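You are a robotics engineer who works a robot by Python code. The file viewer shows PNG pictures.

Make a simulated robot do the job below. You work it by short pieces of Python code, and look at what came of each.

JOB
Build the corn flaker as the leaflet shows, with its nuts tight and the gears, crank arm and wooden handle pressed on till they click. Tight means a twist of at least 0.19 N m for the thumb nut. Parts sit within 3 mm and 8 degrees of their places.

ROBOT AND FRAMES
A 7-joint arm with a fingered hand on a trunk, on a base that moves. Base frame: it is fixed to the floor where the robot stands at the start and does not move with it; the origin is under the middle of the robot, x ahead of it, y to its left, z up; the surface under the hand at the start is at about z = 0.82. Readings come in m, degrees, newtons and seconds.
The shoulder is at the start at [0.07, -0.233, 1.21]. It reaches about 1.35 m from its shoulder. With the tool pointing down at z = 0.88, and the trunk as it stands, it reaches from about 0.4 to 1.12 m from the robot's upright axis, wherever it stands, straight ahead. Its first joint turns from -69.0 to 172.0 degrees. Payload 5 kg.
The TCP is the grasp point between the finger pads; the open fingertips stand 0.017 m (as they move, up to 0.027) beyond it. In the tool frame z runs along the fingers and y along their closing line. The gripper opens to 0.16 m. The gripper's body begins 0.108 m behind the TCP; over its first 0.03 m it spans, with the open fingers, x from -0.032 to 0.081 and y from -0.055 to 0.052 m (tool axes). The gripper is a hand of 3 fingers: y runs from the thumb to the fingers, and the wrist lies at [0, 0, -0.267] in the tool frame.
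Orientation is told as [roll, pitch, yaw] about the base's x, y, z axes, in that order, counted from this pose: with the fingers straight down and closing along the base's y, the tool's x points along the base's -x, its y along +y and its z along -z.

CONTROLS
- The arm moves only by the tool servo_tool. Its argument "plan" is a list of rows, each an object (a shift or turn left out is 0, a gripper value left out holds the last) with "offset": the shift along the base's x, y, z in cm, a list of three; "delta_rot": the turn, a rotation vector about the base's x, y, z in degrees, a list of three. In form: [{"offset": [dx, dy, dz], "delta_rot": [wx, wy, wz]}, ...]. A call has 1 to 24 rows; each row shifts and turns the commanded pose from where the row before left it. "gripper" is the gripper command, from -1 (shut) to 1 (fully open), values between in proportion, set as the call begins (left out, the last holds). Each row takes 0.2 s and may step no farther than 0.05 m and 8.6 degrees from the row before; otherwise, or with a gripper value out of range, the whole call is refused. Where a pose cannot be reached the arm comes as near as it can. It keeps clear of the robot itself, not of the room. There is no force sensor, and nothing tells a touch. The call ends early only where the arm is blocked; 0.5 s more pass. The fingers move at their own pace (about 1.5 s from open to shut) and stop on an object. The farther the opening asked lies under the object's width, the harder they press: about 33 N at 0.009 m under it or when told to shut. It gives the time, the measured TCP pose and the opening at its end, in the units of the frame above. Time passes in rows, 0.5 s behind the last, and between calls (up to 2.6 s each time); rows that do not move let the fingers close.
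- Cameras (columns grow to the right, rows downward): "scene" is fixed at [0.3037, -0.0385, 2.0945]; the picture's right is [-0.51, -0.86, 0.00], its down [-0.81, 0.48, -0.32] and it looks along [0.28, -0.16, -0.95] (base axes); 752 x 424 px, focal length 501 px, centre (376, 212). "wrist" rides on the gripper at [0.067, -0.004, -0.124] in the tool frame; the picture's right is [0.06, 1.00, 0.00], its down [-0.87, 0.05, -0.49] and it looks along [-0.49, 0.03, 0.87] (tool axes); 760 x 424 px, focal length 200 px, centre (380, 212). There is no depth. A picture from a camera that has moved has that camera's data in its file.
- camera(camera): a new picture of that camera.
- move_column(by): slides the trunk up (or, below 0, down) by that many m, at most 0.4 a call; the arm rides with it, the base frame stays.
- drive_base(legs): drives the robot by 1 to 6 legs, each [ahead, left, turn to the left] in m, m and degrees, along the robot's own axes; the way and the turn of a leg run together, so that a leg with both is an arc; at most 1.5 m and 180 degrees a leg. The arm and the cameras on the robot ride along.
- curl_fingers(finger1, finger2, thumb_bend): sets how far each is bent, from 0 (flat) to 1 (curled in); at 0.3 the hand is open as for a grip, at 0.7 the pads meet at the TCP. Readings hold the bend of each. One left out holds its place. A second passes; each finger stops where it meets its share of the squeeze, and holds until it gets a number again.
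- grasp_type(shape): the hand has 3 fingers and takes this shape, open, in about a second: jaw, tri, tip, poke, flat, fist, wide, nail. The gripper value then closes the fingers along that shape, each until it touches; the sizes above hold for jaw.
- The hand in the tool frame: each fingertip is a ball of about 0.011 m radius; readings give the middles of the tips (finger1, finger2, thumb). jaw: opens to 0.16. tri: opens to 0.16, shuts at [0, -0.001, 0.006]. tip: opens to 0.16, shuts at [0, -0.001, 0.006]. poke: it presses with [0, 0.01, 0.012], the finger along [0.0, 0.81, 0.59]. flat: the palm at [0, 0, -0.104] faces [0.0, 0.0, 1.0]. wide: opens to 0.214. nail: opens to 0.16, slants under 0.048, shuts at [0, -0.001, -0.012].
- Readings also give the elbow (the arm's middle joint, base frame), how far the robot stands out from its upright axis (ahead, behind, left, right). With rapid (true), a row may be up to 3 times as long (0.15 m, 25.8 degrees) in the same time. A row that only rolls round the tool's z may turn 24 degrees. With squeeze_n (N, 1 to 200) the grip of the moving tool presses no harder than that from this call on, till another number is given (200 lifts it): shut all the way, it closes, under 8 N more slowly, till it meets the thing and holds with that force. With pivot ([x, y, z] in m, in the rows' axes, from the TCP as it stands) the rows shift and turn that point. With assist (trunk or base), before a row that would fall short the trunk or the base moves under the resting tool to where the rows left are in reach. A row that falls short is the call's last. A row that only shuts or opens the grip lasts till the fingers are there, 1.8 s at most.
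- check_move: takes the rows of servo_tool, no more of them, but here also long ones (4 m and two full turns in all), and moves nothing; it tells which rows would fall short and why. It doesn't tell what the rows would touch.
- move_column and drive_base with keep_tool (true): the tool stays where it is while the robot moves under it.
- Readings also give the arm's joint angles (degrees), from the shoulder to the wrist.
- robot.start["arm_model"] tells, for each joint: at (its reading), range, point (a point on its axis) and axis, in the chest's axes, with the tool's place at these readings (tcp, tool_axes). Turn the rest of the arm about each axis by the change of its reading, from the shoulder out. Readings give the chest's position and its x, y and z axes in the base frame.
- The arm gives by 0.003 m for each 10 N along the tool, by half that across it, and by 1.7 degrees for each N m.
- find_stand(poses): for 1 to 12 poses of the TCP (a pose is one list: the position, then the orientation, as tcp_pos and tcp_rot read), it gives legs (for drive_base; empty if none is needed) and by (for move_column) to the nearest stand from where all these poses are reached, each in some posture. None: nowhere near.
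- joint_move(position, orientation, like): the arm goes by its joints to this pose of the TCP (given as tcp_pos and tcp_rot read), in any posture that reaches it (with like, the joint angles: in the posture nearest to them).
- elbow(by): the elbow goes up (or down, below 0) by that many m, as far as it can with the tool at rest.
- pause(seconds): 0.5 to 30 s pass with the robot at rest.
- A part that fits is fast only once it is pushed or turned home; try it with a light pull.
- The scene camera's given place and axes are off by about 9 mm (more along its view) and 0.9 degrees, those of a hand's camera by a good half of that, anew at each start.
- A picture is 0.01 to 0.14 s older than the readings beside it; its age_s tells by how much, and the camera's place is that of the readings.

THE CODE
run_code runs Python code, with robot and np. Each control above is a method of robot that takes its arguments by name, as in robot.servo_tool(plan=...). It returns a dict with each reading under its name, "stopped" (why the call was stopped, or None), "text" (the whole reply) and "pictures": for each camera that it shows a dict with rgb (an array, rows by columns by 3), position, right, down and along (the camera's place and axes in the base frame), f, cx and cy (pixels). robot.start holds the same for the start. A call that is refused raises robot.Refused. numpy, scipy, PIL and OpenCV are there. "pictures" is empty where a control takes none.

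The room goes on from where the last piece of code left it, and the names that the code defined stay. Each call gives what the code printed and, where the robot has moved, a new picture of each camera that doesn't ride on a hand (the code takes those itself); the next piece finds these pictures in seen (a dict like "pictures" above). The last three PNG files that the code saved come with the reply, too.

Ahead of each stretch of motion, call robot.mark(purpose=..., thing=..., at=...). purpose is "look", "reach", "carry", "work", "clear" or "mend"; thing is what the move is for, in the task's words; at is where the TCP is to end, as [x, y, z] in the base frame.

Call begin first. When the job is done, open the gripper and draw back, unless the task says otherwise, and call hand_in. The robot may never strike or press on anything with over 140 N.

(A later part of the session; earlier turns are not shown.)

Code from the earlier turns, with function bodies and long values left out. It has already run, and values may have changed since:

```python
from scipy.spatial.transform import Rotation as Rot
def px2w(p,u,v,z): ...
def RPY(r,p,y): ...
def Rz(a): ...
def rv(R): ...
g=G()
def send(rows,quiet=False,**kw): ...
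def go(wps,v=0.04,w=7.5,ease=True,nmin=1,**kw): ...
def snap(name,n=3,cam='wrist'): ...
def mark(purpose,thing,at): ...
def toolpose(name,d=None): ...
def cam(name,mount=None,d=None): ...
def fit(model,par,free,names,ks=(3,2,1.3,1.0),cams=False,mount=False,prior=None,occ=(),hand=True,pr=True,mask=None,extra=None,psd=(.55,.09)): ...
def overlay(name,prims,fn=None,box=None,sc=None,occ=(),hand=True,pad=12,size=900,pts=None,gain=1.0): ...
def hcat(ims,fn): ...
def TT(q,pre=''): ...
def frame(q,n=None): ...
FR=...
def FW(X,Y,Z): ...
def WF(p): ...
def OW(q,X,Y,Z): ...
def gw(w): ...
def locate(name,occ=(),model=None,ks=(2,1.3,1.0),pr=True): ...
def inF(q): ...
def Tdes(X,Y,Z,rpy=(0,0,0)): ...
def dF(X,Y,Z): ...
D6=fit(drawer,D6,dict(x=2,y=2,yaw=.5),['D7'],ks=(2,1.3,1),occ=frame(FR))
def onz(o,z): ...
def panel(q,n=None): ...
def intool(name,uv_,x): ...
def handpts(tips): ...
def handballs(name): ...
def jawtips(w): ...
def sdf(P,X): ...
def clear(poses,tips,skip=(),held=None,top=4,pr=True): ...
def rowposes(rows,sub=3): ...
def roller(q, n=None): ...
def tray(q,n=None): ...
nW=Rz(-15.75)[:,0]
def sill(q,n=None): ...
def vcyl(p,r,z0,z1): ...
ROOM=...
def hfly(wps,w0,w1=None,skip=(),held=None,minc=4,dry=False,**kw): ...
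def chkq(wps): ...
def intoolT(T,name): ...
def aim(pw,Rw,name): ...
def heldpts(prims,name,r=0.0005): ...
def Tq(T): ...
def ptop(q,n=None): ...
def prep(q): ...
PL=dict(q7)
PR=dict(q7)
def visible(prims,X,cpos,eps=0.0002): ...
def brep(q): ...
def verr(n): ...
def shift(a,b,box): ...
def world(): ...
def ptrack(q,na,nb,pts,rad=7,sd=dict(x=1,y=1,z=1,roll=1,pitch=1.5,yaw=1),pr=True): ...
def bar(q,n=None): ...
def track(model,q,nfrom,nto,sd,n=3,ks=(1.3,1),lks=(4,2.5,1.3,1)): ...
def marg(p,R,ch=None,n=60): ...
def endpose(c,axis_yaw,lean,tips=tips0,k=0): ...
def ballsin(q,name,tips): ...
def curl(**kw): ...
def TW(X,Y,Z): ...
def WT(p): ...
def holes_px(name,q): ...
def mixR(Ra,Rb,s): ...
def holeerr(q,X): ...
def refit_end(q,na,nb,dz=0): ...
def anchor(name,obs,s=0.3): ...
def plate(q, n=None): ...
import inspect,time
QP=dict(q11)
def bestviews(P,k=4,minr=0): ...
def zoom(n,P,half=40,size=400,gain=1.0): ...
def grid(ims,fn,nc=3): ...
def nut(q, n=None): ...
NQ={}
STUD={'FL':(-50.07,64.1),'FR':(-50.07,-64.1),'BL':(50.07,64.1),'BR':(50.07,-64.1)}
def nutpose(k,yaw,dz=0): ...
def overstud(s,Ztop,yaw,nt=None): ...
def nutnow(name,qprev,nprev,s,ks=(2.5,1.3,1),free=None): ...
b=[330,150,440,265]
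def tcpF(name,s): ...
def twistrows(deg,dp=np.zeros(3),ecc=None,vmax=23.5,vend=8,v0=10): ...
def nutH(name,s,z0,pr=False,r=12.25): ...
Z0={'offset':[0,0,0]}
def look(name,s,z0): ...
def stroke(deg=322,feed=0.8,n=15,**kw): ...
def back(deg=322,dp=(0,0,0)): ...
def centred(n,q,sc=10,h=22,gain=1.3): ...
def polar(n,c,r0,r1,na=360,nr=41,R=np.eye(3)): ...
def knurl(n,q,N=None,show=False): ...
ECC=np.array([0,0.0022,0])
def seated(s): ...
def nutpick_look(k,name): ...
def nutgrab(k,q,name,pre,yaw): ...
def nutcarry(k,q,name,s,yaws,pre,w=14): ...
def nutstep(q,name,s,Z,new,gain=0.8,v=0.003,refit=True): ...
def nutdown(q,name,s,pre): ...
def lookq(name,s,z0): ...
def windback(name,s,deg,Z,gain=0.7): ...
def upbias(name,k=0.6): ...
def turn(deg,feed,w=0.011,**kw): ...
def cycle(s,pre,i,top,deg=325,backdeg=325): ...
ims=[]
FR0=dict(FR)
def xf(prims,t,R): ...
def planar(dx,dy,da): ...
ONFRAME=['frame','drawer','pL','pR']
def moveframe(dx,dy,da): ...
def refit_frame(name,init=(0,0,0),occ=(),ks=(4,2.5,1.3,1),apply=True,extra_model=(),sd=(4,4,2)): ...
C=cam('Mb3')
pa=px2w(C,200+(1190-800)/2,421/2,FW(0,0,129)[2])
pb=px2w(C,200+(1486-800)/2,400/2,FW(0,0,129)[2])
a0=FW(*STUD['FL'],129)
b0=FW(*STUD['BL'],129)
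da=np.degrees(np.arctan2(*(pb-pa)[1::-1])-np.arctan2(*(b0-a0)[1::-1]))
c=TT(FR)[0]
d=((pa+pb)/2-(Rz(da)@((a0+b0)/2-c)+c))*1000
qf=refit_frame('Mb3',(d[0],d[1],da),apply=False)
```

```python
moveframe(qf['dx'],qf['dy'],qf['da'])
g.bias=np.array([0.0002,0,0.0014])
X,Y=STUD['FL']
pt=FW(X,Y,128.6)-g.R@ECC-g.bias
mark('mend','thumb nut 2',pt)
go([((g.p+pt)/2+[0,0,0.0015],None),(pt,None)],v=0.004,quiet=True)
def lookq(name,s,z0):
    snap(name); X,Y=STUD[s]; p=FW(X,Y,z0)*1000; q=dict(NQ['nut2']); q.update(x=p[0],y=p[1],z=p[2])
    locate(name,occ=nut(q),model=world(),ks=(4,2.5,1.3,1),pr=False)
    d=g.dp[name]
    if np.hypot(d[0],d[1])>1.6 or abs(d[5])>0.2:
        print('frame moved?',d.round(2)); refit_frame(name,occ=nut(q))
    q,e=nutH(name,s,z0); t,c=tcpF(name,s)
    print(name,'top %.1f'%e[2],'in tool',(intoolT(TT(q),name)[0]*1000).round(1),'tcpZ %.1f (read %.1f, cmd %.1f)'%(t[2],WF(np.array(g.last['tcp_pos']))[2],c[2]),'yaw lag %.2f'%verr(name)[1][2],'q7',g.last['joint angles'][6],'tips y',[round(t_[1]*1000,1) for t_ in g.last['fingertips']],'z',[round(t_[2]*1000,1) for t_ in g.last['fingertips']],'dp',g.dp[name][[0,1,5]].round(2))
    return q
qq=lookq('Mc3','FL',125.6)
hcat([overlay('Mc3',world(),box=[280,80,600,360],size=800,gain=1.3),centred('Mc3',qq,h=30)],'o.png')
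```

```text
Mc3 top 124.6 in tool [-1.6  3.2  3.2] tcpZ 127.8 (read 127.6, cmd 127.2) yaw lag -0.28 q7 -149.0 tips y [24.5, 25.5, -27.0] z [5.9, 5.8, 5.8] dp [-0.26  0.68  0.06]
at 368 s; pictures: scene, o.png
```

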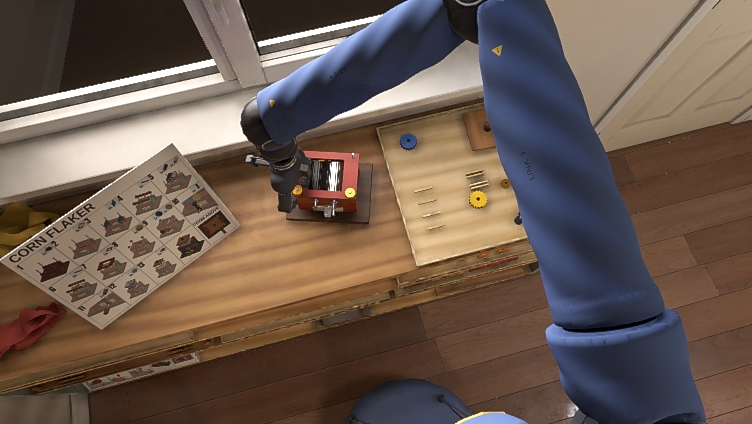

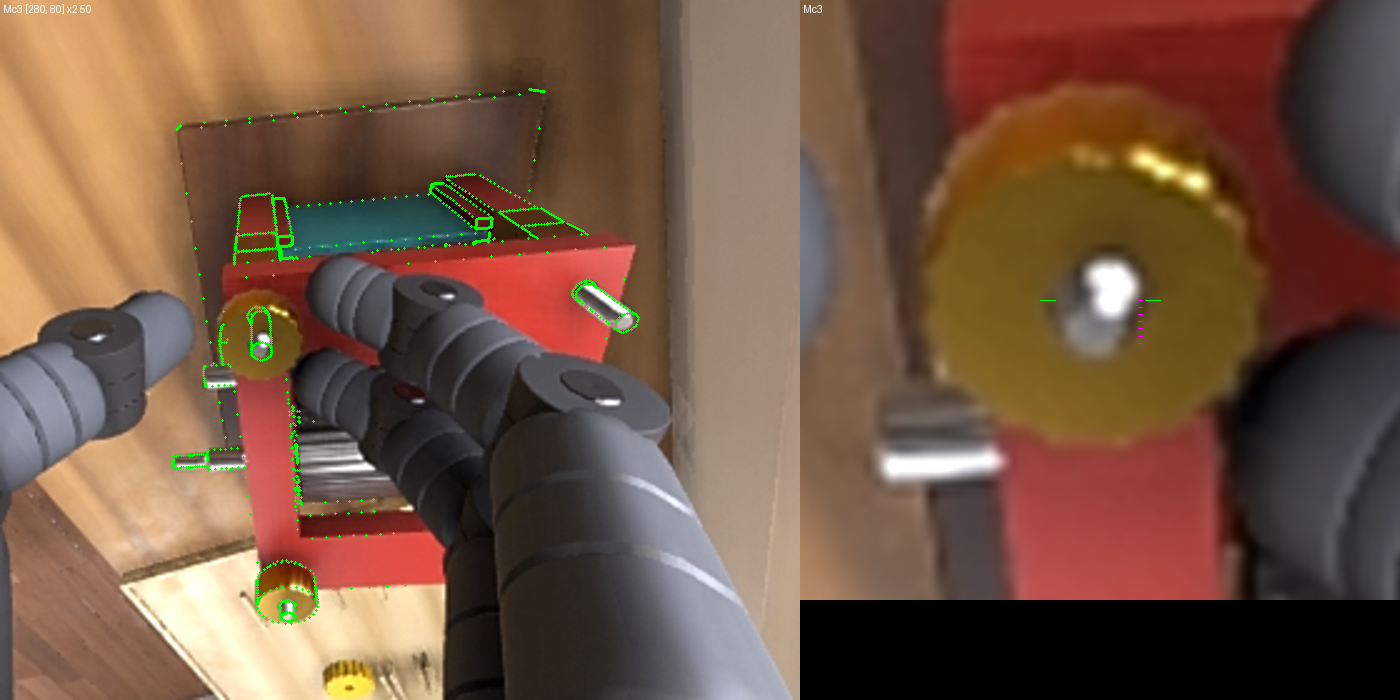

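```python
def turn(deg,feed,w=0.011,fix=None,**kw):
    pre=[Z0]
    if fix is not None and np.linalg.norm(fix)>0.0005:
        pre=[{'offset':[float(x) for x in fix*100]},Z0,Z0]
    return send(pre+twistrows(deg,ecc=ECC,dp=dF(0,0,-feed),**kw),gripper=gw(w),squeeze_n=200,quiet=True)
def fixfor(name,s,Z=None,k=0.75):
    X,Y=STUD[s]; t,R=toolpose(name); d=(FW(X,Y,0)-R@ECC-t)*k; d[2]=0
    if Z is not None: d[2]=k*(FW(0,0,Z)[2]-0.5*(t[2]+g.pics[name]['tcp'][2]+0.0006))
    return d
def windback(name,s,deg,Z,lift=3.0):
    X,Y=STUD[s]; rows=twistrows(-deg); Rn=g.R
    for r_ in rows: Rn=Rot.from_rotvec(np.radians(r_['delta_rot'])).as_matrix()@Rn
    pend=FW(X,Y,Z)-Rn@ECC-g.bias
    rows0=twistrows(-deg,ecc=ECC); pe=g.p+sum(np.array(r_['offset']) for r_ in rows0)/100
    rows=twistrows(-deg,ecc=ECC,dp=pend-pe)
    rows=[Z0,{'offset':[0,0,lift/10*0.7]}]+rows; rows[2]['offset'][2]+=lift/10*0.3
    rows[-1]['offset'][2]-=lift/10*0.5; rows.append({'offset':[0,0,-lift/10*0.5]})
    send(rows,gripper=gw(0.031),quiet=True)
upbias('Mc3')
mark('work','thumb nut 2',g.p)
turn(322,0.5,fix=fixfor('Mc3','FL',128.5))
qa_=lookq('Ma4','FL',124.8)
assert verr('Ma4')[1][2]<0.25
windback(None,'FL',322,128.2)
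qb_=lookq('Mb4','FL',124.8); upbias('Mb4')
hcat([centred('Ma4',qa_,h=26),centred('Mb4',qb_,h=26)],'o.png')
```

```text
Ma4 top 124.5 in tool [-0.8  3.   2.2] tcpZ 126.7 (read 127.2, cmd 127.1) yaw lag -0.49 q7 162.3 tips y [16.2, 17.2, -18.0] z [6.0, 5.8, 4.0] dp [-0.79 -0.7   0.02]
Mb4 top 123.9 in tool [-1.3  2.1  3.6] tcpZ 127.5 (read 127.4, cmd 127.2) yaw lag -0.07 q7 -147.1 tips y [25.2, 24.9, -28.4] z [6.1, 5.9, 4.8] dp [-1.01 -0.26  0.02]
at 378 s; pictures: scene, o.png
```

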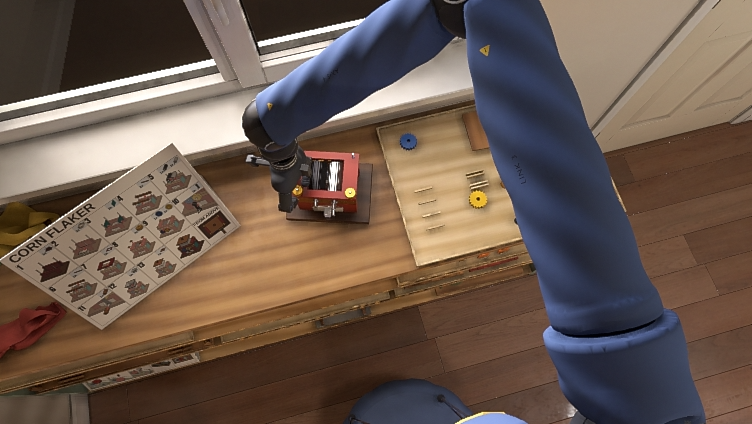

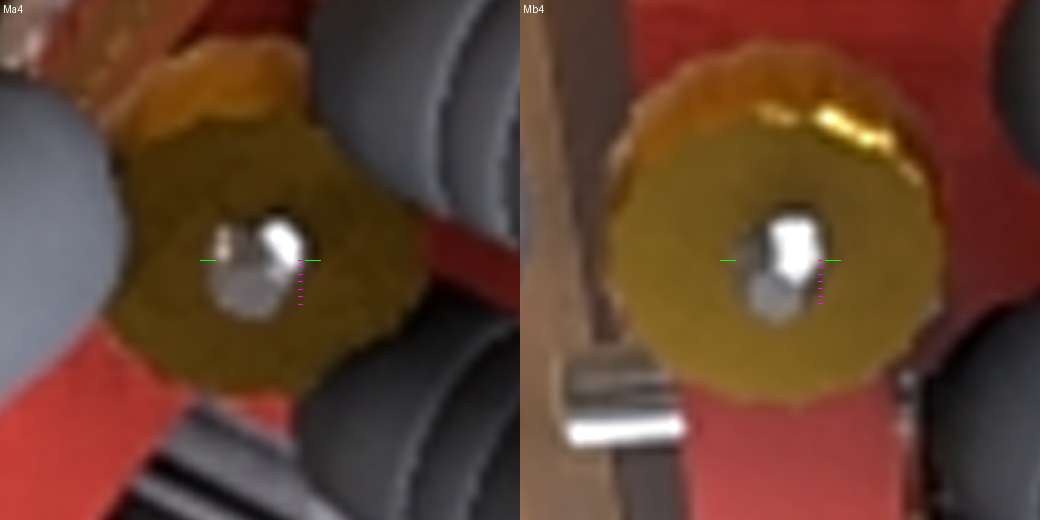

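```python
def tighten(s,pre,first=140,step=40,fix=None,w=0.0105):
    turn(first,0.2,w=w,fix=fix); tot=first
    n=pre+'t0'; q=lookq(n,s,124.3); lag=verr(n)[1][2]; i=0
    while lag<0.22 and g.last['joint angles'][6]<165-step:
        i+=1; send(twistrows(step,ecc=ECC,vmax=12),quiet=True); tot+=step
        n=pre+'t%d'%i; q=lookq(n,s,124.3); lag=verr(n)[1][2]
    print('turned',tot); return n,q
nlast,qq=tighten('FL','M',fix=fixfor('Mb4','FL',128.2))
hcat([overlay(nlast,world(),box=[230,60,530,330],size=700,gain=1.3),centred(nlast,qq,h=26)],'o.png')
```

```text
frame moved? [-1.12  0.05  0.57  0.02  0.09  0.25]
dx=0.82(0.56) dy=-0.46(0.55) da=-0.64(0.09)
Mt0:n501/0.41
   Mt0 [-0.02  0.01 -0.12  0.01  0.12  0.  ]
Mt0 top 125.3 in tool [0.3 1.3 3.8] tcpZ 129.0 (read 128.4, cmd 127.3) yaw lag -0.41 q7 -18.2 tips y [17.0, 15.7, -17.4] z [4.7, 4.7, 3.0] dp [-0.02  0.01  0.  ]
Mt1 top 124.5 in tool [-0.7  1.1  4.5] tcpZ 129.0 (read 128.9, cmd 127.3) yaw lag -0.37 q7 20.3 tips y [17.0, 17.3, -17.4] z [4.7, 5.0, 3.0] dp [-0.45  0.95 -0.1 ]
frame moved? [ 0.85  1.05  0.42 -0.13 -0.08 -0.24]
dx=-0.50(0.56) dy=-0.83(0.55) da=0.52(0.10)
Mt2:n973/0.42
   Mt2 [ 0.01  0.02 -0.01 -0.19 -0.12 -0.  ]
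Mt2 top 122.8 in tool [-1.   2.1  5.3] tcpZ 128.2 (read 127.3, cmd 127.3) yaw lag 0.17 q7 60.9 tips y [16.1, 17.1, -17.4] z [4.8, 6.1, 3.0] dp [ 0.01  0.02 -0.  ]
Mt3 top 123.2 in tool [-3.4  2.6  5.6] tcpZ 128.7 (read 128.1, cmd 127.3) yaw lag 0.36 q7 100.9 tips y [13.5, 18.4, -17.7] z [4.3, 5.3, 2.9] dp [-0.06  0.15  0.16]
turned 260
at 384 s; pictures: scene, o.png
```

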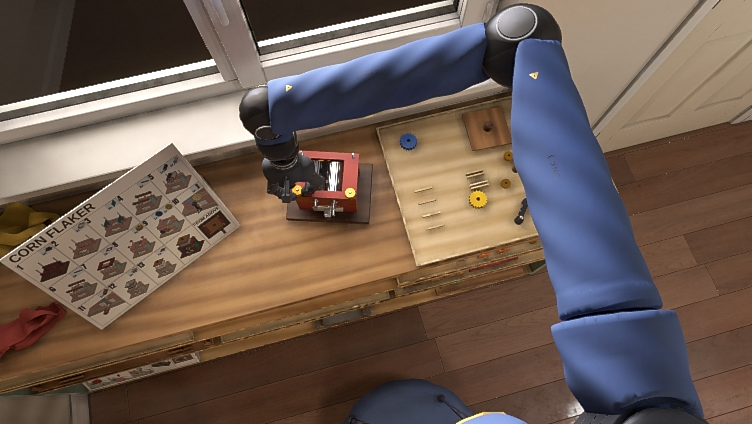

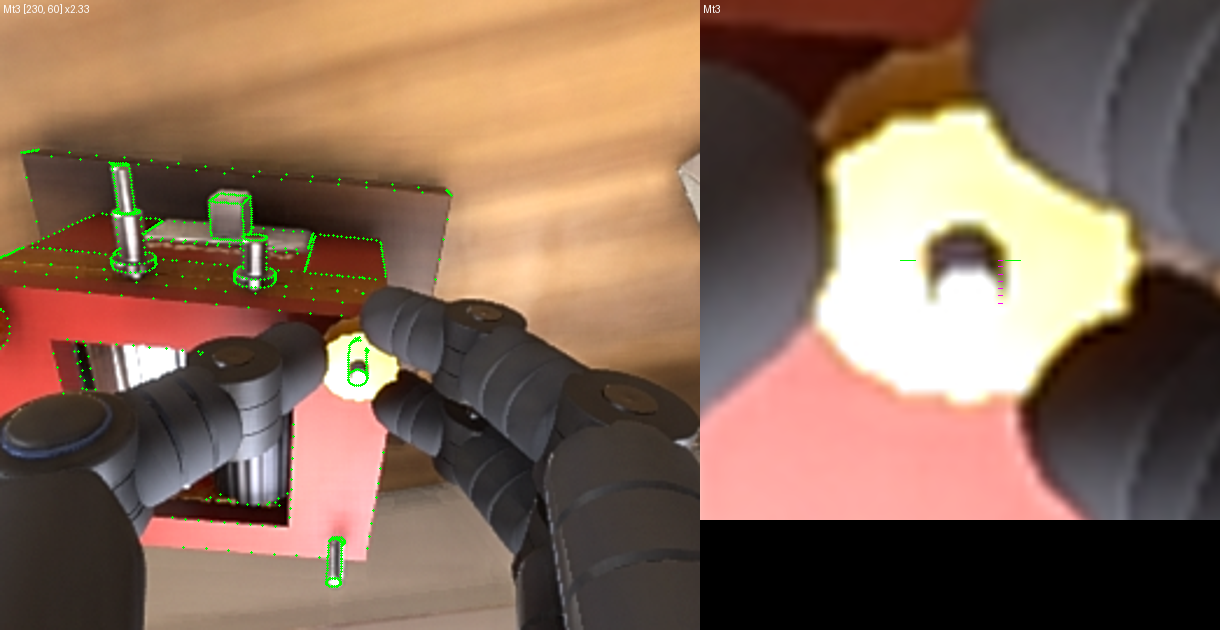

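```python
def springback(nlast,s,new):
    send([Z0],gripper=gw(0.033),quiet=True); y0=g.pics[nlast]['R']
    snap(new); p=seated(s); locate(new,occ=nut(p),model=world(),ks=(4,2.5,1.3,1),pr=False)
    sb=rv(toolpose(new)[1]@toolpose(nlast)[1].T); print('spring back',sb.round(3),'-> %.2f N m'%(-sb[2]/1.7),'readings',rv(g.pics[new]['R']@y0.T).round(2),((toolpose(new)[0]-toolpose(nlast)[0])*1000).round(1))
    return -sb[2]/1.7
springback(nlast,'FL','Mu')
overlay('Mu',world()+nut(seated('FL')),'o.png',box=[230,60,530,330],size=900,gain=1.2)
```

```text
spring back [ 0.101  0.066 -0.527] -> 0.31 N m readings [ 0.19  0.11 -0.5 ] [ 1.8 -0.4 -0.6]
at 385 s; pictures: scene, o.png
```

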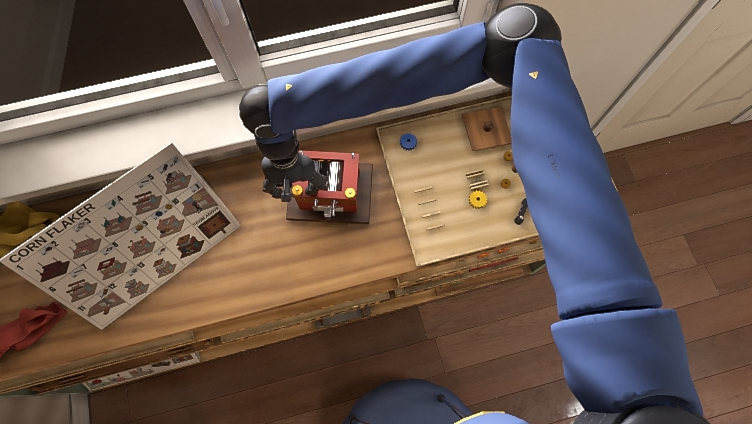

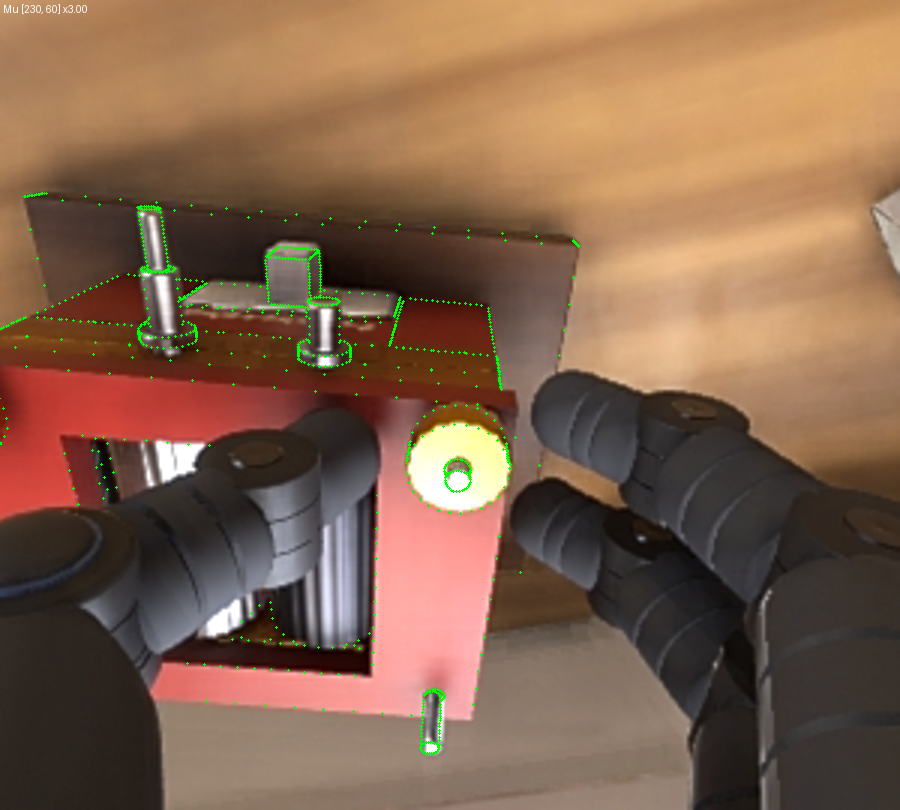

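```python
ROOM['nFL']=nut(seated('FL')); g.placed.append('nFL')
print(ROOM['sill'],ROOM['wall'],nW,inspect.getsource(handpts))
for s in ('BL','BR'):
    X,Y=STUD[s]; print(s,FW(X,Y,0)@np.r_[nW[:2],0])
    for w_,Z in ((0.031,127.5),(0.031,130.5),(0.011,127)):
        ps=[(FW(X,Y,Z)-RPY(0,0,y)@ECC,RPY(0,0,y)) for y in range(0,360,5)]
        clear(ps,jawtips(w_),skip=('plate',),top=2)
hcat([overlay(n,ROOM['sill']+world(),box=[0,0,760,424],size=950,gain=1.3) for n in ('Mu','Mb4')],'o.png')
print(FR['x']-FR0['x'],FR['y']-FR0['y'],FR['yaw']-FR0['yaw'])
```

```text
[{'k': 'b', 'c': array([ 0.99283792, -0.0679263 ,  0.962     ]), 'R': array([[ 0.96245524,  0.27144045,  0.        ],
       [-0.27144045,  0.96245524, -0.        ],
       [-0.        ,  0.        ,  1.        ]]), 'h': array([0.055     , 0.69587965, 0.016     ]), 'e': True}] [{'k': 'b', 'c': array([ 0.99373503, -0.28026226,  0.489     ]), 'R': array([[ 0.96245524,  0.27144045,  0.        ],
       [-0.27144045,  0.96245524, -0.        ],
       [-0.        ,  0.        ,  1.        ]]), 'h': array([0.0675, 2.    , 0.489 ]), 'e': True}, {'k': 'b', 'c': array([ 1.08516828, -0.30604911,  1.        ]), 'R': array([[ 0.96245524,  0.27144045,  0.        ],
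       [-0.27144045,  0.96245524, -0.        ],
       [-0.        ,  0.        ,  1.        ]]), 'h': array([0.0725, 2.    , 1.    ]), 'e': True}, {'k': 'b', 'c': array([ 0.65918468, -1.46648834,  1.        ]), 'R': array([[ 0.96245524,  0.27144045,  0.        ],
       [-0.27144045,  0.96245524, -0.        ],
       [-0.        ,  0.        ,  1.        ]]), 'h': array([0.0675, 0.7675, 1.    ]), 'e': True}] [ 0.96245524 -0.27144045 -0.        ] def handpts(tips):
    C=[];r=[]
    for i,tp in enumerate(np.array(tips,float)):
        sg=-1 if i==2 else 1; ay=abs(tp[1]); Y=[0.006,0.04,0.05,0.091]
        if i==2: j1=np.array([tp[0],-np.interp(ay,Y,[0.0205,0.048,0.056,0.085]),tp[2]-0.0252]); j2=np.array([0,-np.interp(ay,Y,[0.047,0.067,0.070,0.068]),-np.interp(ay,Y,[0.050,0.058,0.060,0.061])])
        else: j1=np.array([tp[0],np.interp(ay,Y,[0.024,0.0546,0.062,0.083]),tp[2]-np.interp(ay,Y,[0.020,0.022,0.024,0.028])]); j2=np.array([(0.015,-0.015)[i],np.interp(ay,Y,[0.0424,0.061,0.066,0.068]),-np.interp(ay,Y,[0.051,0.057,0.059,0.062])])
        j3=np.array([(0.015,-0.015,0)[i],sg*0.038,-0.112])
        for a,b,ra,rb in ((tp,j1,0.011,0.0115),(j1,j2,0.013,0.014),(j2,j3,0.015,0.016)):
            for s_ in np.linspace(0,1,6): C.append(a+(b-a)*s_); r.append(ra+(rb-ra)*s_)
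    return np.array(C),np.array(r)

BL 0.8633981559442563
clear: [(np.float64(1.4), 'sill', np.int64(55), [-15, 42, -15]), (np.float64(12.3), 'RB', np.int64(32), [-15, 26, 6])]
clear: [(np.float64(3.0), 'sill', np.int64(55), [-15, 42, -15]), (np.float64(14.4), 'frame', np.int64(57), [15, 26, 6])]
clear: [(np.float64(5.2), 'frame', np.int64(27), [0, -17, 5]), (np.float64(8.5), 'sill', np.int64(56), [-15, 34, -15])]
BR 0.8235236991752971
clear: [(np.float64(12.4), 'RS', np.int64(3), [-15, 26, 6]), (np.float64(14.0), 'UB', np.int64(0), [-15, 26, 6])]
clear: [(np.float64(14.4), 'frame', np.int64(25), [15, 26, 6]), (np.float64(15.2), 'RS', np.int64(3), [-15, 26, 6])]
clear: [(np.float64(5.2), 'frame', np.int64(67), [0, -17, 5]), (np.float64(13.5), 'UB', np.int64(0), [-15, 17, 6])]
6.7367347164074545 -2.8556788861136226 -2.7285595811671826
at 385 s; pictures: o.png
```

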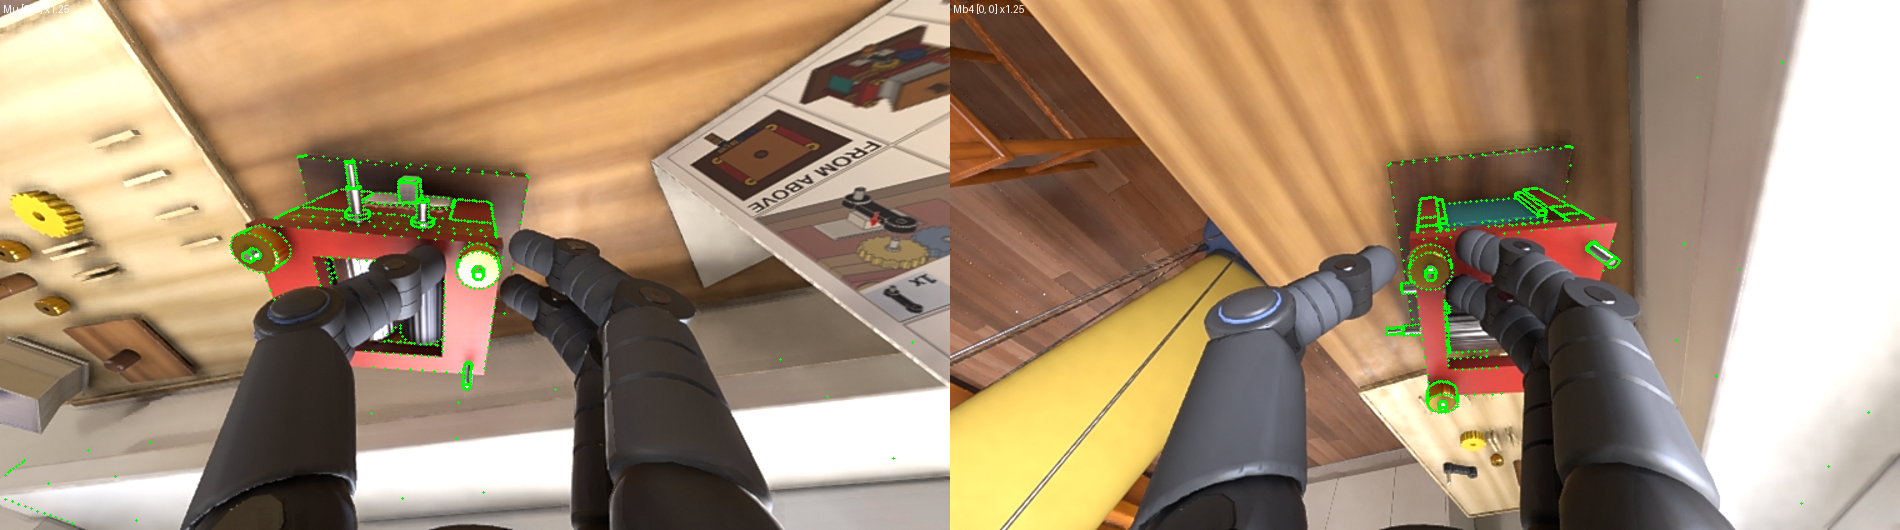

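```python
for y in (95,105,115): print(y,clear([nutpose('nut2',y,dz) for dz in (0,0.01,0.03)],jawtips(0.035),skip=('nut2','trayfloor','table'),pr=False)[:3])
pn,Rn=nutpose('nut2',105)
mark('reach','thumb nut 3',pn)
up=g.p+np.array([0,0,0.045])
wps=[(up,g.R),(np.array([0.575,-0.535,1.0]),RPY(0,0,85)),(pn+np.array([0,0,0.06]),Rn),(pn+np.array([0,0,0.016]),Rn)]
hfly(wps,0.035,skip=('nFL',),rad=[0.015,0.08,0.02,0],minc=-1.5,gripper=gw(0.035),vend=0.007,w=8.4,v=0.045)
qa=nutpick_look('nut2','O1')
overlay('O1',nut(qa),'o.png',pad=110,size=900)
```

```text
95 [(np.float64(13.5), 'crank', np.int64(0), [15, 44, -15]), (np.float64(27.0), 'stands', np.int64(0), [0, -31, 0]), (np.float64(33.9), 'handle', np.int64(0), [0, -29, 5])]
105 [(np.float64(15.8), 'crank', np.int64(0), [-15, 44, -15]), (np.float64(21.9), 'stands', np.int64(0), [0, -31, 0]), (np.float64(32.0), 'handle', np.int64(0), [15, 28, 6])]
115 [(np.float64(12.8), 'crank', np.int64(0), [-15, 44, -15]), (np.float64(17.3), 'stands', np.int64(0), [0, -31, 0]), (np.float64(26.8), 'handle', np.int64(0), [15, 28, 6])]
clear: [(np.float64(8.3), 'plate', np.int64(0), [0, -29, 5]), (np.float64(10.6), 'nut2', np.int64(65), [15, 28, 6]), (np.float64(14.4), 'frame', np.int64(0), [-15, 28, 6]), (np.float64(15.7), 'trayfloor', np.int64(65), [15, 28, 6])]
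t 390.0 stop None tcp [0.5548, -0.5856, 0.8617] [-0.1, 0.2, 104.6] w 0.0358 | err mm [-0.8  2.5 -1. ] deg [-0.17 -0.15 -0.4 ] | q [87.7, 74.0, -123.5, 105.7, -55.4, -10.3, -75.7]
O1 [np.float64(-0.01), np.float64(0.77), np.float64(-0.01)] in tool [ 1.37  1.42 17.86] [-1.9   1.1  -0.55] [-0.12 -0.15 -0.39]
at 390 s; pictures: scene, o.png
```

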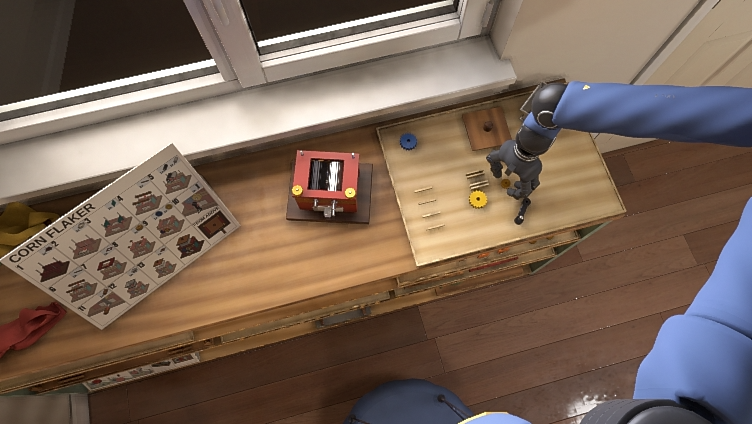

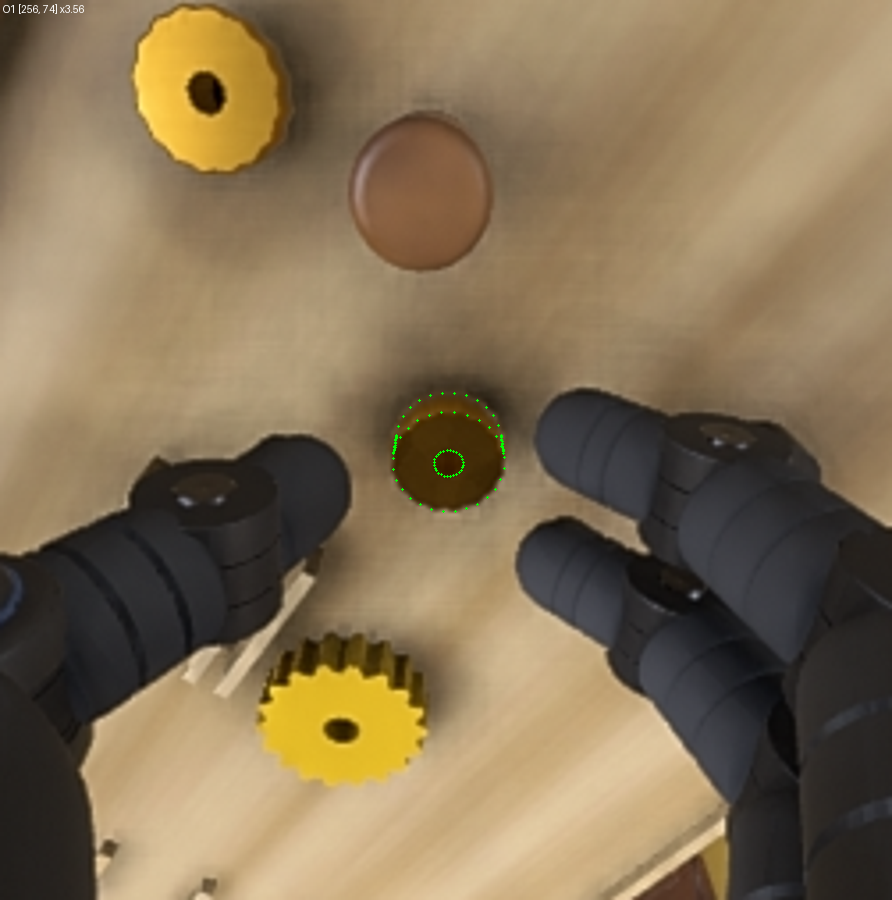

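```python
qb=nutgrab('nut2',qa,'O1','O',105)
it=intoolT(TT(qb),'O3')[0]*1000; assert abs(it[0])<1.5 and 0<it[1]<5 and 0.013<g.last['grip_width']<0.02
X,Y=STUD['BR']; mark('carry','thumb nut 3',FW(X,Y,131))
qc=nutcarry('nut2',qb,'O3','BR',[135,212,220],'O',w=8.4)
hcat([overlay('O3',nut(qb),box=[330,155,440,265],size=600,gain=1.4),overlay('O4',nut(qc)+world(),box=[230,60,530,330],size=1000,gain=1.3)],'o.png')
```

```text
open, in tool [1.24 1.61 2.8 ]
t 392.0 stop None tcp [0.5547, -0.5862, 0.8485] [-0.3, 0.2, 105.1] w 0.0147 | err mm [-1.5  3.2  1.1] deg [-0.23 -0.49 -0.29] | q [86.3, 73.3, -123.6, 104.6, -53.8, -10.3, -76.7]
tips [[15.9, 19.4, 6.7], [-15.2, 18.0, 7.4], [-0.2, -20.5, 5.3]] [0.65, 0.66, 0.66]
held, in tool [0.62 2.39 3.96]
clear: [(np.float64(5.9), 'frame', np.int64(53), [-5, -5, 18]), (np.float64(22.1), 'plate', np.int64(53), [9, -1, 18]), (np.float64(24.8), 'crank', np.int64(0), [-15, 36, -15]), (np.float64(25.1), 'handle', np.int64(3), [15, 19, 6])]
t 396.1 stop None tcp [0.7826, -0.2515, 0.9943] [-0.1, 0.4, -140.0] w 0.0148 | err mm [0.2 2.1 1.5] deg [ 0.33 -0.24  0.  ] | q [97.2, 37.9, -118.3, 97.5, -65.3, 2.2, -161.1]
O4 carried [1.1000e-01 2.4800e+00 1.4977e+02] verr [-0.49  2.15  2.77] [ 0.28 -0.3   0.02]
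seen [  0.72   1.94 149.77] in tool [0.28 3.12 3.96] [340.0, -10.0]
at 396 s; pictures: scene, o.png
```

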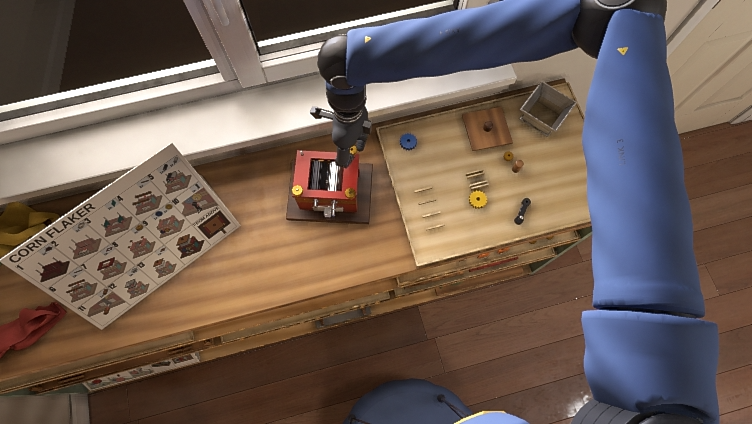

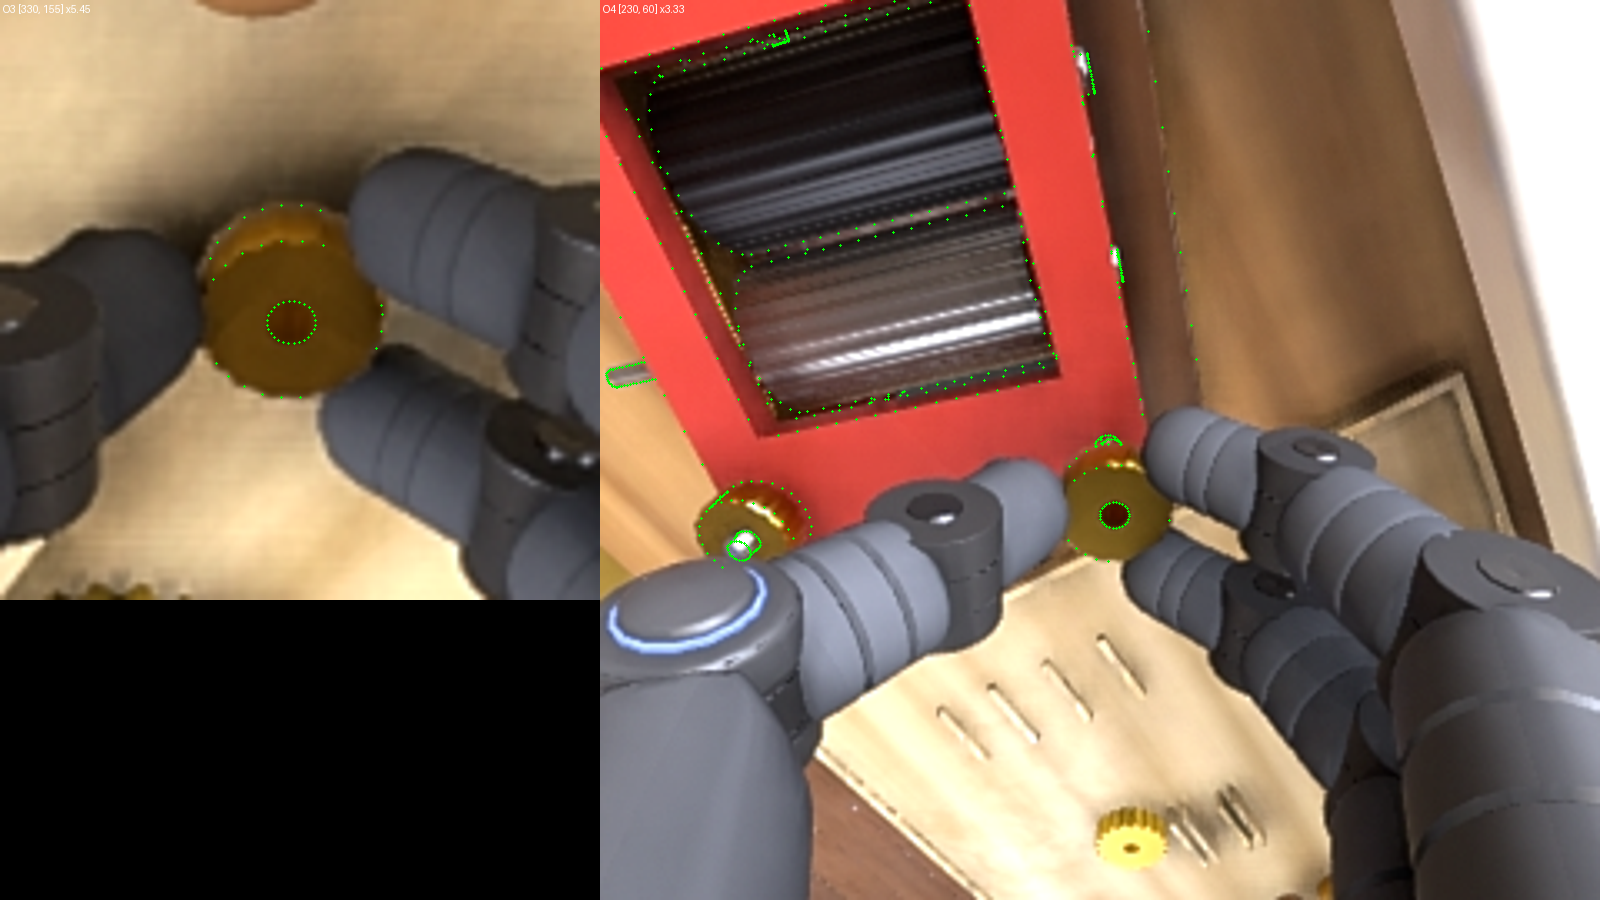

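```python
qd=nutstep(qc,'O4','BR',144.8,'O5')
e=inF(qd)[0]-[X,Y,0]
if np.hypot(e[0],e[1])<1.3:
    qe=nutdown(qd,'O5','BR','O'); print(tcpF('O7','BR'),g.dp['O7'])
    hcat([overlay('O7',nut(qe)+world(),box=b,size=600,gain=1.4),centred('O7',qe,h=26)],'o.png')
```

```text
O5 carried [ 1.6000e-01 -1.4000e-01  1.4343e+02] verr [-0.48  1.62  1.41] [ 0.29 -0.28 -0.06]
seen [  0.19  -0.19 143.43] in tool [0.23 3.17 3.96]
O6 carried [  0.28  -0.24 139.57] verr [-0.27  1.47  1.47] [ 0.21 -0.16 -0.06]
seen [  0.2   -0.36 139.57] in tool [0.1  3.12 3.96]
O7 carried [ -0.35  -0.64 127.66] verr [-0.76  1.09  2.83] [ 0.23 -0.28 -0.2 ]
seen [ -0.3   -0.61 127.66] in tool [0.14 3.16 3.96]
(array([-3.3800e+00,  1.3000e-01,  1.3162e+02]), array([ -2.62,  -0.96, 128.79])) [-0.42449233 -0.34602631  1.31902052 -0.12098769 -0.03266612 -0.08098101]
at 399 s; pictures: scene, o.png
```

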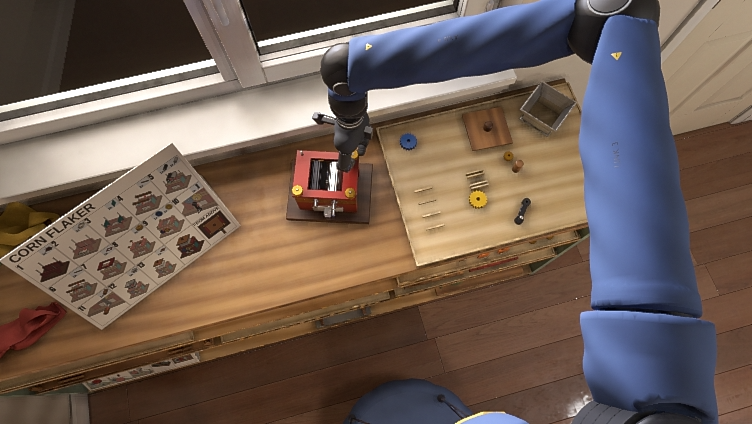

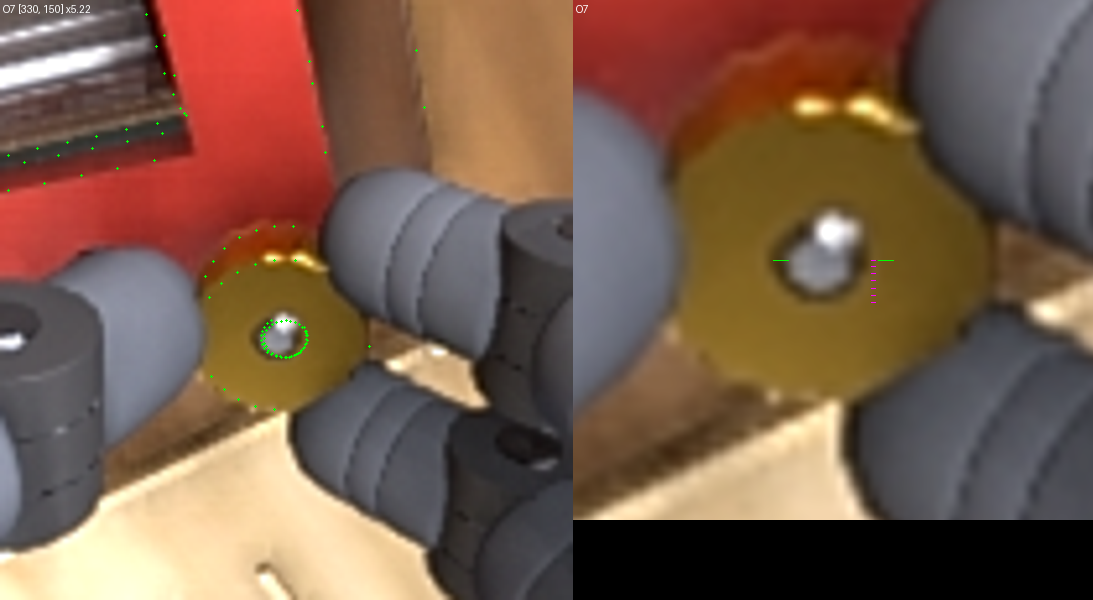

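```python
src=inspect.getsource(lookq).replace('>1.6 or abs(d[5])>0.2','>2.3 or abs(d[5])>0.36'); exec(src)
g.bias=np.zeros(3); upbias('O6',1.0); print(g.bias*1000)
mark('work','thumb nut 3',g.p)
send(twistrows(328,ecc=np.array([0,0.003,0]),dp=dF(0,0,-0.9)),quiet=True)
qa_=lookq('Oa1','BR',127.3); ims=[centred('Oa1',qa_,h=24)]
windback(None,'BR',328,129.6)
qb_=lookq('Ob1','BR',127.3); upbias('Ob1'); ims.append(centred('Ob1',qb_,h=24))
def cycle(s,pre,i,top,deg=328,lift=3.0,wopen=0.031):
    prev='%sb%d'%(pre,i-1)
    turn(deg,0.8,fix=fixfor(prev,s,max(top+0.9+2.2,128.7)))
    qa_=lookq('%sa%d'%(pre,i),s,top)
    if verr('%sa%d'%(pre,i))[1][2]>0.25: raise RuntimeError('resists')
    windback(None,s,deg,max(top+2.2,128.6),lift=lift)
    qb_=lookq('%sb%d'%(pre,i),s,top); upbias('%sb%d'%(pre,i))
    return [centred('%sa%d'%(pre,i),qa_,h=24),centred('%sb%d'%(pre,i),qb_,h=24)]
ims+=cycle('BR','O',2,126.4)
print(g.last['joint angles'])
grid(ims,'o.png',4)
```

```text
[0.59292903 1.3704267  0.6612751 ]
Oa1 top 126.7 in tool [0.5 2.7 2.8] tcpZ 129.5 (read 128.3, cmd 127.9) yaw lag 0.08 q7 161.3 tips y [18.5, 15.2, -19.7] z [6.7, 5.3, 3.9] dp [ 0.1  -0.69  0.28]
Ob1 top 126.9 in tool [0.2 2.7 3.7] tcpZ 130.6 (read 129.8, cmd 128.9) yaw lag -0.15 q7 -157.7 tips y [26.5, 26.0, -26.8] z [6.5, 7.4, 4.7] dp [-0.35 -0.32  0.03]
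Oa2 top 125.7 in tool [0.7 2.9 1.1] tcpZ 126.8 (read 124.3, cmd 127.4) yaw lag -0.15 q7 162.7 tips y [14.2, 10.1, -16.0] z [5.2, 3.2, 2.8] dp [-0.  -1.   0.3]
Ob2 top 125.8 in tool [0.7 1.9 2.3] tcpZ 128.1 (read 127.3, cmd 127.4) yaw lag 0.04 q7 -155.6 tips y [25.7, 25.8, -26.5] z [6.2, 6.4, 4.8] dp [ 0.37 -0.64  0.04]
[105.7, 30.7, -138.2, 97.8, -48.7, 8.2, -155.6]
at 418 s; pictures: scene, o.png
```

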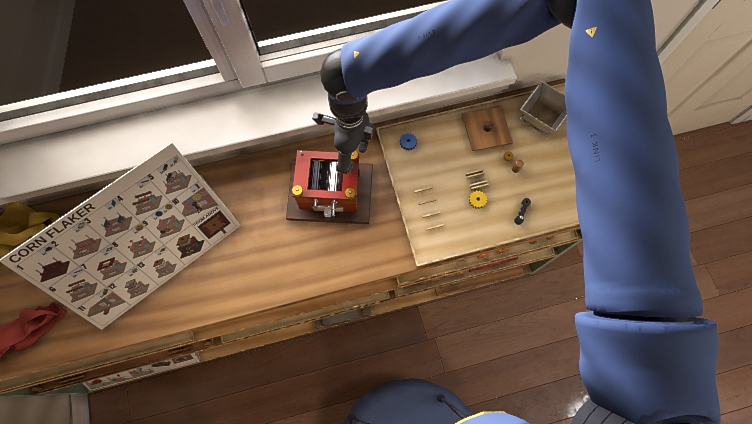

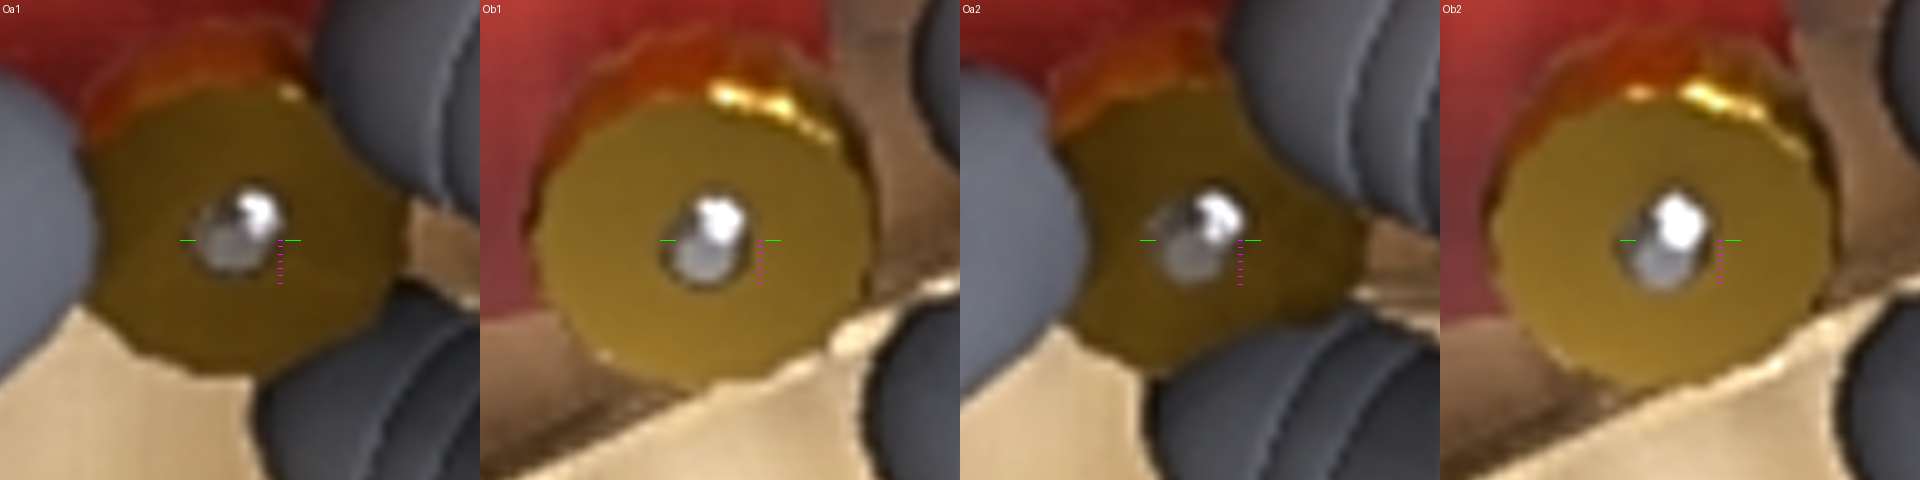

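```python
def turn(deg,feed,w=0.011,fix=None,n=200,**kw):
    pre=[Z0]
    if fix is not None and np.linalg.norm(fix)>0.0005:
        pre=[{'offset':[float(x) for x in fix*100]},Z0,Z0]
    return send(pre+twistrows(deg,ecc=ECC,dp=dF(0,0,-feed),**kw),gripper=gw(w),squeeze_n=n,quiet=True)
def cycle(s,pre,i,top,deg=328,lift=3.0):
    prev='%sb%d'%(pre,i-1)
    turn(deg,0.7,fix=fixfor(prev,s,max(top+0.9+2.2,128.9)),n=12,w=0.008)
    qa_=lookq('%sa%d'%(pre,i),s,top)
    if verr('%sa%d'%(pre,i))[1][2]>0.35: raise RuntimeError('resists')
    windback(None,s,deg,max(top+2.2,128.6),lift=lift)
    qb_=lookq('%sb%d'%(pre,i),s,top); upbias('%sb%d'%(pre,i))
    return [centred('%sa%d'%(pre,i),qa_,h=24),centred('%sb%d'%(pre,i),qb_,h=24)]
ims=cycle('BR','O',3,125.5)+cycle('BR','O',4,124.7)
print(g.last['joint angles'])
grid(ims,'o.png',4)
```

```text
Oa3 top 124.8 in tool [-0.4  2.3  3.3] tcpZ 128.1 (read 126.7, cmd 127.4) yaw lag 0.13 q7 162.4 tips y [16.7, 16.6, -19.7] z [6.4, 5.8, 4.1] dp [ 0.01 -1.12  0.31]
Ob3 top 125.7 in tool [0.1 2.1 3.9] tcpZ 129.7 (read 128.5, cmd 127.8) yaw lag 0.03 q7 -156.1 tips y [25.9, 25.7, -26.9] z [6.5, 6.4, 4.8] dp [-0.83 -0.76  0.01]
frame moved? [ 0.29 -0.92  0.16 -0.03  0.05  0.36]
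dx=0.16(0.56) dy=0.87(0.55) da=-0.59(0.10)
Oa4:n428/0.43
   Oa4 [-0.   -0.02  0.19 -0.01  0.03  0.  ]
Oa4 top 123.5 in tool [-0.3  1.9  4.7] tcpZ 128.2 (read 127.9, cmd 127.1) yaw lag -0.24 q7 162.4 tips y [17.2, 16.2, -20.1] z [6.4, 6.6, 3.6] dp [-0.   -0.02  0.  ]
Ob4 top 123.7 in tool [-0.3  3.6  5.1] tcpZ 128.8 (read 129.0, cmd 127.3) yaw lag -0.43 q7 -155.2 tips y [26.3, 26.0, -26.3] z [5.6, 5.8, 4.6] dp [-1.23 -0.19 -0.24]
[105.6, 30.7, -137.9, 98.0, -48.9, 7.9, -155.2]
at 439 s; pictures: scene, o.png
```

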